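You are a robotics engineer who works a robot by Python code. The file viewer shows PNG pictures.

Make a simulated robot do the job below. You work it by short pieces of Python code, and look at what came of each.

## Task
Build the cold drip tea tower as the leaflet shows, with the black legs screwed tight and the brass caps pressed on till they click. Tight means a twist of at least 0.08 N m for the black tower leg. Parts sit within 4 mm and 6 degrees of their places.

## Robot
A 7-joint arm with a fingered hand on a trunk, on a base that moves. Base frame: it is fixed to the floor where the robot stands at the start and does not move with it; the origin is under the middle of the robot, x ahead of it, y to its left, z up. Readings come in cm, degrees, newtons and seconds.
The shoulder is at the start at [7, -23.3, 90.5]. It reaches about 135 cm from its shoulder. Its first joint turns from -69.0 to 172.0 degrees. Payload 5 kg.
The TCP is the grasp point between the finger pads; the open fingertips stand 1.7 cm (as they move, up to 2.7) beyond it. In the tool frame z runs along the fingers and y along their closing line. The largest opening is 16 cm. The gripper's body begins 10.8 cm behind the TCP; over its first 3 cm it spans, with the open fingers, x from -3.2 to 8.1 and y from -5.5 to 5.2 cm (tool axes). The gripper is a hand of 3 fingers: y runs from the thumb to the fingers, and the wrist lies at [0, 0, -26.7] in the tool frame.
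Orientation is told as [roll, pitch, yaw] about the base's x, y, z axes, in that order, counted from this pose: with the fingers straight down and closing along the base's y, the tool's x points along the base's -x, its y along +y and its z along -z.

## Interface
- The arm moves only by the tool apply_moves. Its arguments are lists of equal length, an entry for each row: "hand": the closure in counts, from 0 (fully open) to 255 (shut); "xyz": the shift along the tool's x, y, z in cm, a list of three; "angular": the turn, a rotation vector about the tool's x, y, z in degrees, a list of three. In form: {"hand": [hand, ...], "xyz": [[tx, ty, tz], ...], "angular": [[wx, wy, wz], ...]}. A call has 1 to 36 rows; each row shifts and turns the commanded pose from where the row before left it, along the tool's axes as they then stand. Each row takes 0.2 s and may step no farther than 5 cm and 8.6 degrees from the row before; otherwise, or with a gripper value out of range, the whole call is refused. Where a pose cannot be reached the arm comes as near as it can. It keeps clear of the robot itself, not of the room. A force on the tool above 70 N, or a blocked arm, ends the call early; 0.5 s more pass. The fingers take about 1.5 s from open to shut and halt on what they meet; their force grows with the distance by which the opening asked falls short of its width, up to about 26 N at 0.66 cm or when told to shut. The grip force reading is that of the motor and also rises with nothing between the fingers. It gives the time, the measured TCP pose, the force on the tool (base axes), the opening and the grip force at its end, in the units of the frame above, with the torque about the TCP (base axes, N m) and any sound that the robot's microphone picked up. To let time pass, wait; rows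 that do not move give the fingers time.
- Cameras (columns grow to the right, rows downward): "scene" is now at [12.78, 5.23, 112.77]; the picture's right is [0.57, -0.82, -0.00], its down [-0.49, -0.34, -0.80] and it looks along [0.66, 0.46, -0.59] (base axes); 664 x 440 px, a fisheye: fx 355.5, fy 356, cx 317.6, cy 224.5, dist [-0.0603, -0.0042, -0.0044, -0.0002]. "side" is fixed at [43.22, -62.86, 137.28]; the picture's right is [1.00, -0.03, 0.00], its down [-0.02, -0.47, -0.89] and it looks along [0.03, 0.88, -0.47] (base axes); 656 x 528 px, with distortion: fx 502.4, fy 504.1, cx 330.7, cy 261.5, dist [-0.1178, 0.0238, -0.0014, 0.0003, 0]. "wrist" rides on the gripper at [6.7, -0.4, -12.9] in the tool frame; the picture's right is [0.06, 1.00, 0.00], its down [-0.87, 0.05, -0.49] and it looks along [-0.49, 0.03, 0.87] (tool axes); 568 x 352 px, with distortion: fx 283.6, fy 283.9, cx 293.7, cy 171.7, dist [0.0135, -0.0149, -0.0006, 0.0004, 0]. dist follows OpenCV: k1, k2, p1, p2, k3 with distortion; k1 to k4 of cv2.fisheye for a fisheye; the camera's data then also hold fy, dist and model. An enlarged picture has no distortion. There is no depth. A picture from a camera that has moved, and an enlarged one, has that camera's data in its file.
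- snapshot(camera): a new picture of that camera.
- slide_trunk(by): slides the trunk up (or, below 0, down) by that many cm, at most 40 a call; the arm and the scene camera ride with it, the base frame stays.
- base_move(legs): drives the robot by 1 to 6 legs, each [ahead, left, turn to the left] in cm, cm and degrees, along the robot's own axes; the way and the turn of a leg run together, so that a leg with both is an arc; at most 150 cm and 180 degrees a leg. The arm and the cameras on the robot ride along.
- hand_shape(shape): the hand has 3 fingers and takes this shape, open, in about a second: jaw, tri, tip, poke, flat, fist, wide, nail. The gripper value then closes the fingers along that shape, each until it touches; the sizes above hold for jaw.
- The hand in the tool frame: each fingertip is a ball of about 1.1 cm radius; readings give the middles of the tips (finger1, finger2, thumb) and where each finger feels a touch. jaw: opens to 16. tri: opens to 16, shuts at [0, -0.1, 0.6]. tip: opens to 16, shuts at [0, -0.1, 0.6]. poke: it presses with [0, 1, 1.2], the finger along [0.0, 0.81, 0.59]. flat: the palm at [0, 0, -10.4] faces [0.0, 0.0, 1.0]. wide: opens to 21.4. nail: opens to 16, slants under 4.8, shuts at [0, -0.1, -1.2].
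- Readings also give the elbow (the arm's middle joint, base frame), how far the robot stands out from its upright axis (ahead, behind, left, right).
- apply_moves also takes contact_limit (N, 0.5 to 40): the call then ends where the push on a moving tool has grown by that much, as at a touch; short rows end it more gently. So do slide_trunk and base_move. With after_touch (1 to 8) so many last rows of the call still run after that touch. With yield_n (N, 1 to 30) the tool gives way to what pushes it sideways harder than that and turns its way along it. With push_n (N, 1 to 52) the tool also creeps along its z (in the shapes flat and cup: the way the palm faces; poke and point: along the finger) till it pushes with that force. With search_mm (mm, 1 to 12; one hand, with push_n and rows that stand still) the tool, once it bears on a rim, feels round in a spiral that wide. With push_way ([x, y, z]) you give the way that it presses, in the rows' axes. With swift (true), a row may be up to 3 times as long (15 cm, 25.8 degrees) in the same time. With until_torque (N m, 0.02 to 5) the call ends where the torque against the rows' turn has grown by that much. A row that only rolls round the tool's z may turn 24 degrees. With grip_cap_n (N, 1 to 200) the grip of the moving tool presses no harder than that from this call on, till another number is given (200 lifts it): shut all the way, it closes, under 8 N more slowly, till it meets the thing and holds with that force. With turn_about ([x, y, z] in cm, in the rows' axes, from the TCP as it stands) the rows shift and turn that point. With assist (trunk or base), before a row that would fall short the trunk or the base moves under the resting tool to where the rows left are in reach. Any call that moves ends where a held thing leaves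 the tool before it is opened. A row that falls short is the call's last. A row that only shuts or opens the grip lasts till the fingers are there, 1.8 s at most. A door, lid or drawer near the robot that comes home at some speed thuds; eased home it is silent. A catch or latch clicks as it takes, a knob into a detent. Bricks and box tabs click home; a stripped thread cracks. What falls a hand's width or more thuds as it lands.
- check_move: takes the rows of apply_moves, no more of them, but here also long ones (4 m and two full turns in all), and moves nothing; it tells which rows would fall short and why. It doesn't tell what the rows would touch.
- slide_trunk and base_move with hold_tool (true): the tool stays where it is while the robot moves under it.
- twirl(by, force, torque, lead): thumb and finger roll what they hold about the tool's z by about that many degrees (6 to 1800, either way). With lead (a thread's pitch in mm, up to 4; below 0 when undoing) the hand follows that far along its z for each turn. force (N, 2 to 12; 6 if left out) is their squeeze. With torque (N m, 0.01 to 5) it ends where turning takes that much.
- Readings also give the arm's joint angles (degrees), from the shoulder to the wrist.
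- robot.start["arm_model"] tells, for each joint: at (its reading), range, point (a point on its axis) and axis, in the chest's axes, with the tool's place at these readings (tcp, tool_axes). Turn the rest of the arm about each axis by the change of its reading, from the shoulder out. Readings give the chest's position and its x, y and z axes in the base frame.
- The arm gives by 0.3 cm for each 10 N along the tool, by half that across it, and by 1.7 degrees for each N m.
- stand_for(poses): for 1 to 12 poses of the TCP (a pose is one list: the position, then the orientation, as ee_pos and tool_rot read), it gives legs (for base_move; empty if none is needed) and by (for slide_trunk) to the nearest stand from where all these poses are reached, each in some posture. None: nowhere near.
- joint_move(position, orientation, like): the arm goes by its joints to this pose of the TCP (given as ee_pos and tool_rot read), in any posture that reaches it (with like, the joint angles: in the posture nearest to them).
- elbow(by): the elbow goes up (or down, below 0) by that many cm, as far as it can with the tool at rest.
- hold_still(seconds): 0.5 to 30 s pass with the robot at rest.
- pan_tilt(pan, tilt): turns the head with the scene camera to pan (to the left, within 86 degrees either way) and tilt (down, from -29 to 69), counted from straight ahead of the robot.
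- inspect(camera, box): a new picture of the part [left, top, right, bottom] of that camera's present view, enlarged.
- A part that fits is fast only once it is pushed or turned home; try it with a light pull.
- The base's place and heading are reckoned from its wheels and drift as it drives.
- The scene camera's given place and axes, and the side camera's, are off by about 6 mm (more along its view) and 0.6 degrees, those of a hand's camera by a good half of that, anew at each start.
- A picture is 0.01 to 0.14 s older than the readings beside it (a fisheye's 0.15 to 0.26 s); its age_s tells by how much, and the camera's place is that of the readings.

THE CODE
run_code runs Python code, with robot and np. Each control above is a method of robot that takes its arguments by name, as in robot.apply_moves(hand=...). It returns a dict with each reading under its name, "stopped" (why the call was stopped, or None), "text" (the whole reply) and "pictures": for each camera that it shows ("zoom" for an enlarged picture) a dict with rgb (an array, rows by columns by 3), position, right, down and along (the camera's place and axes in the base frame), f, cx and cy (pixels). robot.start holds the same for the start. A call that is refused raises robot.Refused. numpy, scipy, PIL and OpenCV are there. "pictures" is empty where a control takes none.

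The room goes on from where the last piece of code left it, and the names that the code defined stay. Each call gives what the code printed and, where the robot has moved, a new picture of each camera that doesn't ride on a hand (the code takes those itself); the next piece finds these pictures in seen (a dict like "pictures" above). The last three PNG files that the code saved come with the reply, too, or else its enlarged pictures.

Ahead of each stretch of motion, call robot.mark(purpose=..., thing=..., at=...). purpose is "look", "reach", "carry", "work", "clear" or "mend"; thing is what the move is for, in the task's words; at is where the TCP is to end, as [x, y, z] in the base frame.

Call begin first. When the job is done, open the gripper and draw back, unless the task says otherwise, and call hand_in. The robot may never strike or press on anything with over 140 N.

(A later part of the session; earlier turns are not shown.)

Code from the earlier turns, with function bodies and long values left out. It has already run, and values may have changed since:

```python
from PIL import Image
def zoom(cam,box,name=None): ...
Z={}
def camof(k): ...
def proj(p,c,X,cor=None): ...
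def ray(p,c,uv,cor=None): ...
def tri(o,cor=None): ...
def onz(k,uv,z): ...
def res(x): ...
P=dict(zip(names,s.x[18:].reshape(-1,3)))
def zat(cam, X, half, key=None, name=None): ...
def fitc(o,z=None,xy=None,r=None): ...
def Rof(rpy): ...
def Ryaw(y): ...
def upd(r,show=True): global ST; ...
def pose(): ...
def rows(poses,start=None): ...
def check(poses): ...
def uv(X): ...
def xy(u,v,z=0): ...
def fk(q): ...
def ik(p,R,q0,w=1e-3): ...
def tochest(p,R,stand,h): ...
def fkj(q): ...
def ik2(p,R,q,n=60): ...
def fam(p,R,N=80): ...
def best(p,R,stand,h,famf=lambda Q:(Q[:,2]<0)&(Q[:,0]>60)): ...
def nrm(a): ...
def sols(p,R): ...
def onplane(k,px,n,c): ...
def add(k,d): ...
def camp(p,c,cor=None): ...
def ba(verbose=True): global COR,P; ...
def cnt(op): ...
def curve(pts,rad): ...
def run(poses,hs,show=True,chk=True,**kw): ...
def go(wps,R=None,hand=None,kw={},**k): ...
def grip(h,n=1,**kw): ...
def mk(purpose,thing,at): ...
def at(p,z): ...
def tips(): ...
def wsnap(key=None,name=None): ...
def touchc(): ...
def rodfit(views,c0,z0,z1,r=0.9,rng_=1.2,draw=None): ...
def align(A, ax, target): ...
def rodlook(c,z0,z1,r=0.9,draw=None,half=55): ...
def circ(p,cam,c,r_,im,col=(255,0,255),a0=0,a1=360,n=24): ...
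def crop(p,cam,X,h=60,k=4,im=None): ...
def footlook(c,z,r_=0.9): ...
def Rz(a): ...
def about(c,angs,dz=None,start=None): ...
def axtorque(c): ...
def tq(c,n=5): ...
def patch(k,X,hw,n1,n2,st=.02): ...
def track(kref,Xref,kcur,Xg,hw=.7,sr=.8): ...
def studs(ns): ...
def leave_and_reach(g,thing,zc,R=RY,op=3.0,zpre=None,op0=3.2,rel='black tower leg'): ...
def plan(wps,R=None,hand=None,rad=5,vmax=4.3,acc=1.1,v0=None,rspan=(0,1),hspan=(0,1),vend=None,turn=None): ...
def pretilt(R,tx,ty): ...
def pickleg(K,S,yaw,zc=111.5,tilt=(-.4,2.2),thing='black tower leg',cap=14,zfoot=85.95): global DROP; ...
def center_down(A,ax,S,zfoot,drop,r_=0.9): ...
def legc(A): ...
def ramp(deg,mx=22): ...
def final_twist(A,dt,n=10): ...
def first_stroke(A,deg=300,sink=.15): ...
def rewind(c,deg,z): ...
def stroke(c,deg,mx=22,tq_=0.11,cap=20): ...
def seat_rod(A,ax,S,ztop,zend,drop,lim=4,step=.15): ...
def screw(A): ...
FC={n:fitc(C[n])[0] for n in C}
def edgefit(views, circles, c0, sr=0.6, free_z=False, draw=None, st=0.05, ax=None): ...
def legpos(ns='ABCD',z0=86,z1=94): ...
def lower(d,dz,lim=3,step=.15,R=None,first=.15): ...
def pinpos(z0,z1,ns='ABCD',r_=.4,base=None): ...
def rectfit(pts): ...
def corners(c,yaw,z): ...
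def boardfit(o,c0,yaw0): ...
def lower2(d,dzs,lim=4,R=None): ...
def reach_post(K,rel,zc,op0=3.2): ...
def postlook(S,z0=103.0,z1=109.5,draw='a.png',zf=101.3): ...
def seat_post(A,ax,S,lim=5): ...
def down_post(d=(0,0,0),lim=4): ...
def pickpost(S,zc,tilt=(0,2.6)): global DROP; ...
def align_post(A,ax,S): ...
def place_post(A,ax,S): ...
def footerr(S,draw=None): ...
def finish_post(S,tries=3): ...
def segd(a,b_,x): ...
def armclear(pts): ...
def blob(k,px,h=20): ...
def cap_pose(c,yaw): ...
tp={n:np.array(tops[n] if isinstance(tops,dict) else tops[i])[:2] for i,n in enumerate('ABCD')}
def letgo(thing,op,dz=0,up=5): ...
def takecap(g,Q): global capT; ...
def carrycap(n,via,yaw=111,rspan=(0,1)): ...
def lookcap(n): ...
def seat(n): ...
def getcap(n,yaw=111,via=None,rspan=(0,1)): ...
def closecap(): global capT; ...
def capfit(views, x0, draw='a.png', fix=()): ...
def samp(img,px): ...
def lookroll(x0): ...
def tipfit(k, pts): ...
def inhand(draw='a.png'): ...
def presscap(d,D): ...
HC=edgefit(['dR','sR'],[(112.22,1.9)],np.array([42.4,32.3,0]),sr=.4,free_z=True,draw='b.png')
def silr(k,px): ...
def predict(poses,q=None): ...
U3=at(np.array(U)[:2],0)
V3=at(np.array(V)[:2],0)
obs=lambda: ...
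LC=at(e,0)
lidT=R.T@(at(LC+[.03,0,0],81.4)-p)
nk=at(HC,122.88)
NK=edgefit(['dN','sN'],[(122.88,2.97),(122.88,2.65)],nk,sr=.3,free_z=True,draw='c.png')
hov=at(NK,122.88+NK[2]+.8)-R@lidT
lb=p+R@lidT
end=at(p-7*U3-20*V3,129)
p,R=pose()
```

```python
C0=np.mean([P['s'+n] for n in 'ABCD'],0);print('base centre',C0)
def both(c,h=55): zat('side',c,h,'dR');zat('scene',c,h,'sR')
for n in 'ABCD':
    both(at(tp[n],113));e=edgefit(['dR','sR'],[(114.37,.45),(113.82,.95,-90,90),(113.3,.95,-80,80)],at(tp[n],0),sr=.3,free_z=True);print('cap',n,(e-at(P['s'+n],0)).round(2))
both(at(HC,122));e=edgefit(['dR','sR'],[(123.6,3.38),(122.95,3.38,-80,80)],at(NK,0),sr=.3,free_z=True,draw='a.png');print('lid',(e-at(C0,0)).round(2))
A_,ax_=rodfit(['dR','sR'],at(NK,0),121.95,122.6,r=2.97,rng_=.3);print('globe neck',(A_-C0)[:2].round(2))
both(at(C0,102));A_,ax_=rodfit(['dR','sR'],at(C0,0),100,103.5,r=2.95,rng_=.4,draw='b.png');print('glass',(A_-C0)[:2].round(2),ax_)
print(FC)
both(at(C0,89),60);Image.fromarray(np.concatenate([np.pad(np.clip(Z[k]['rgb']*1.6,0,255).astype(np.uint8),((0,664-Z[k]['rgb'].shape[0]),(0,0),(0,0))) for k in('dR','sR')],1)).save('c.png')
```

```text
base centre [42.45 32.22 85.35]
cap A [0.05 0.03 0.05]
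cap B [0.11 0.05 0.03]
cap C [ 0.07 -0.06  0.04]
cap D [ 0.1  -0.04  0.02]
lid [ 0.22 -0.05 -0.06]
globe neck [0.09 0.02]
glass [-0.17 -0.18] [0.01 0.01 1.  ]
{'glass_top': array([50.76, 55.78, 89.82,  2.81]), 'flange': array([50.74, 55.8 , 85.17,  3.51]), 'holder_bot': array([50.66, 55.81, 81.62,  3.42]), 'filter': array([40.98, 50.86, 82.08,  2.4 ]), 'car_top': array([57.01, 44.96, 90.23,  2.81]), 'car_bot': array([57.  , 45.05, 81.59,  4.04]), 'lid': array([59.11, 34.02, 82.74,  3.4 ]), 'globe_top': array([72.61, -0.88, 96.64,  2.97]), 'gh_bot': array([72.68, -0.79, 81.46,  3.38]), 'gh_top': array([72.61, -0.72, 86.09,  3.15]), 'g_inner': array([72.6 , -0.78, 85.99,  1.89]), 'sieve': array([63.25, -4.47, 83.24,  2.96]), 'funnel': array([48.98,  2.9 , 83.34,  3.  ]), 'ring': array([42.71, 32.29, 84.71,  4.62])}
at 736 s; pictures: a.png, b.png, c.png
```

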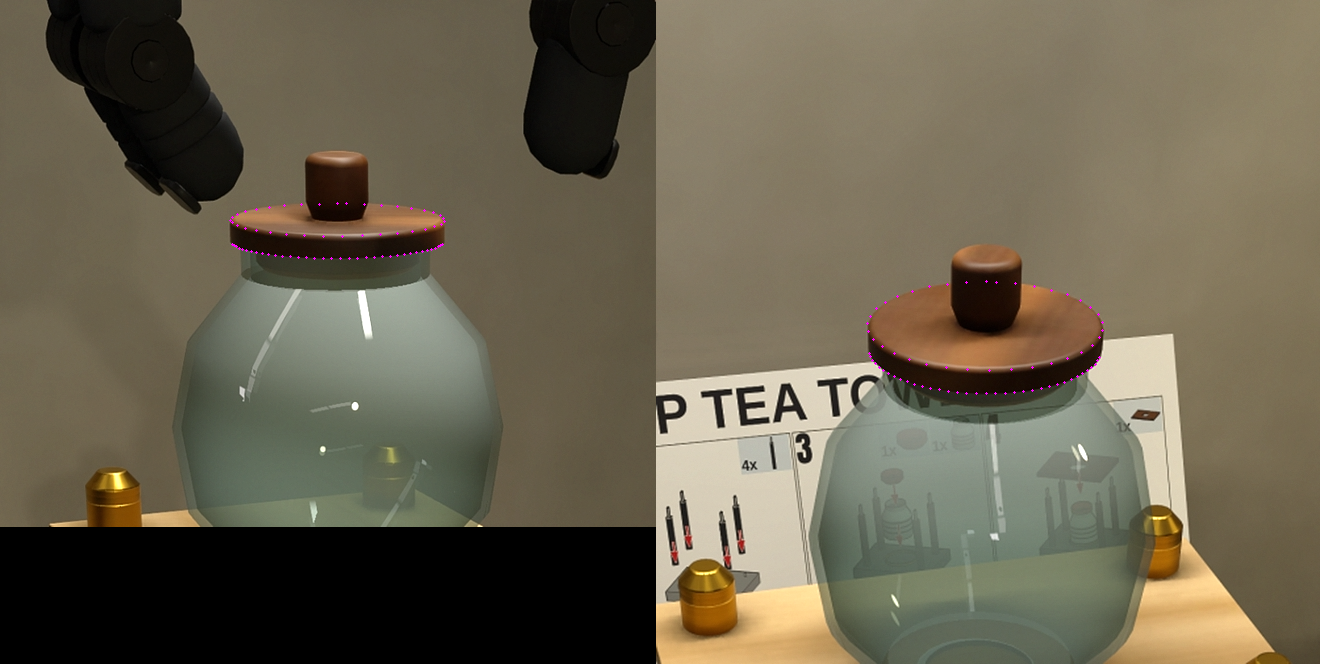

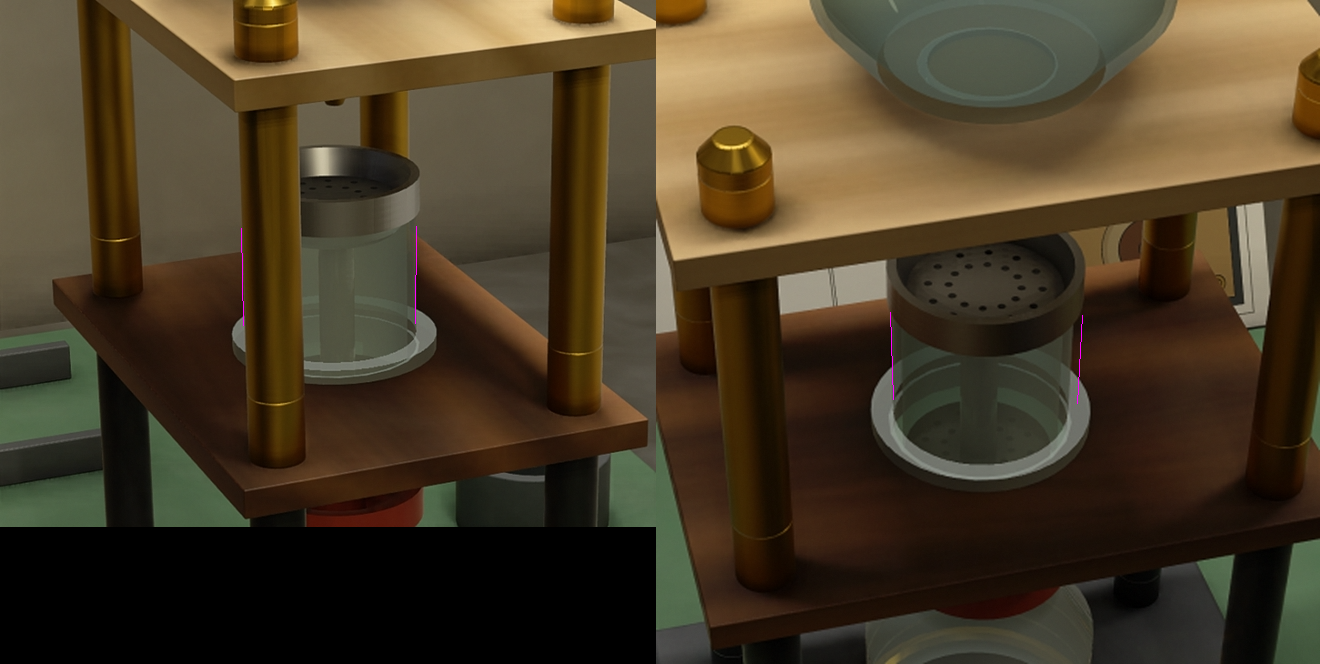

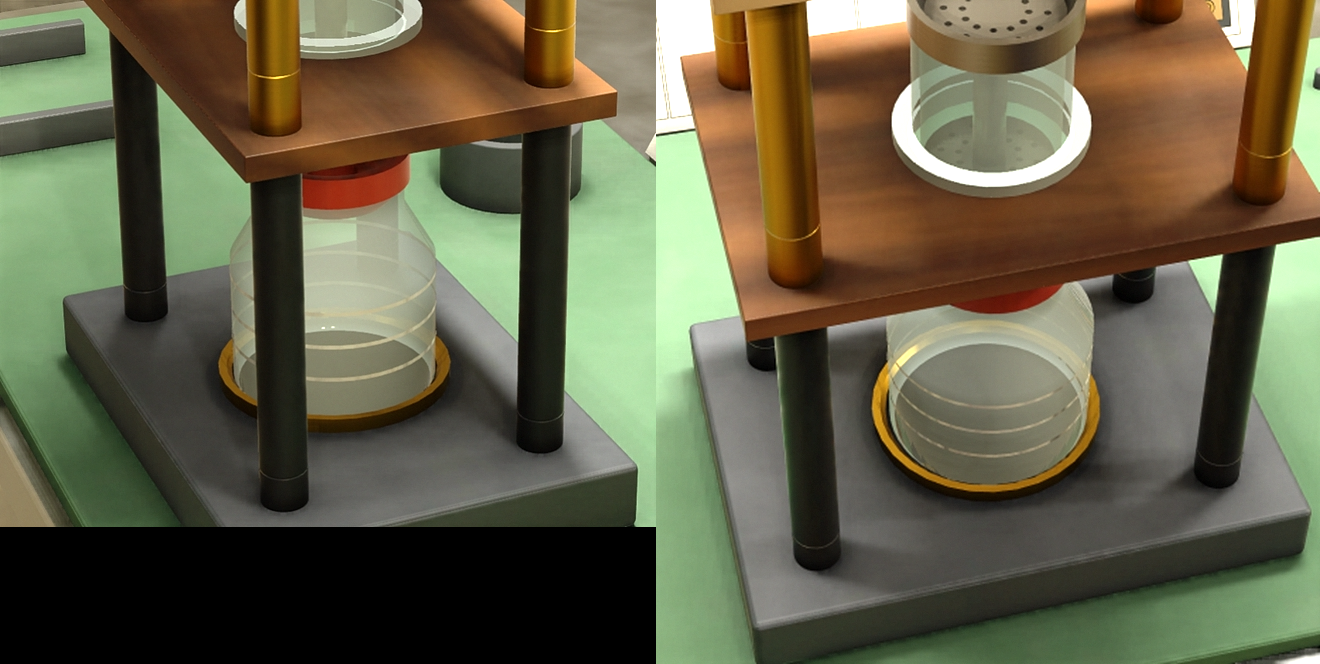

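Request:
hand_in()

```text
Handed in.
```

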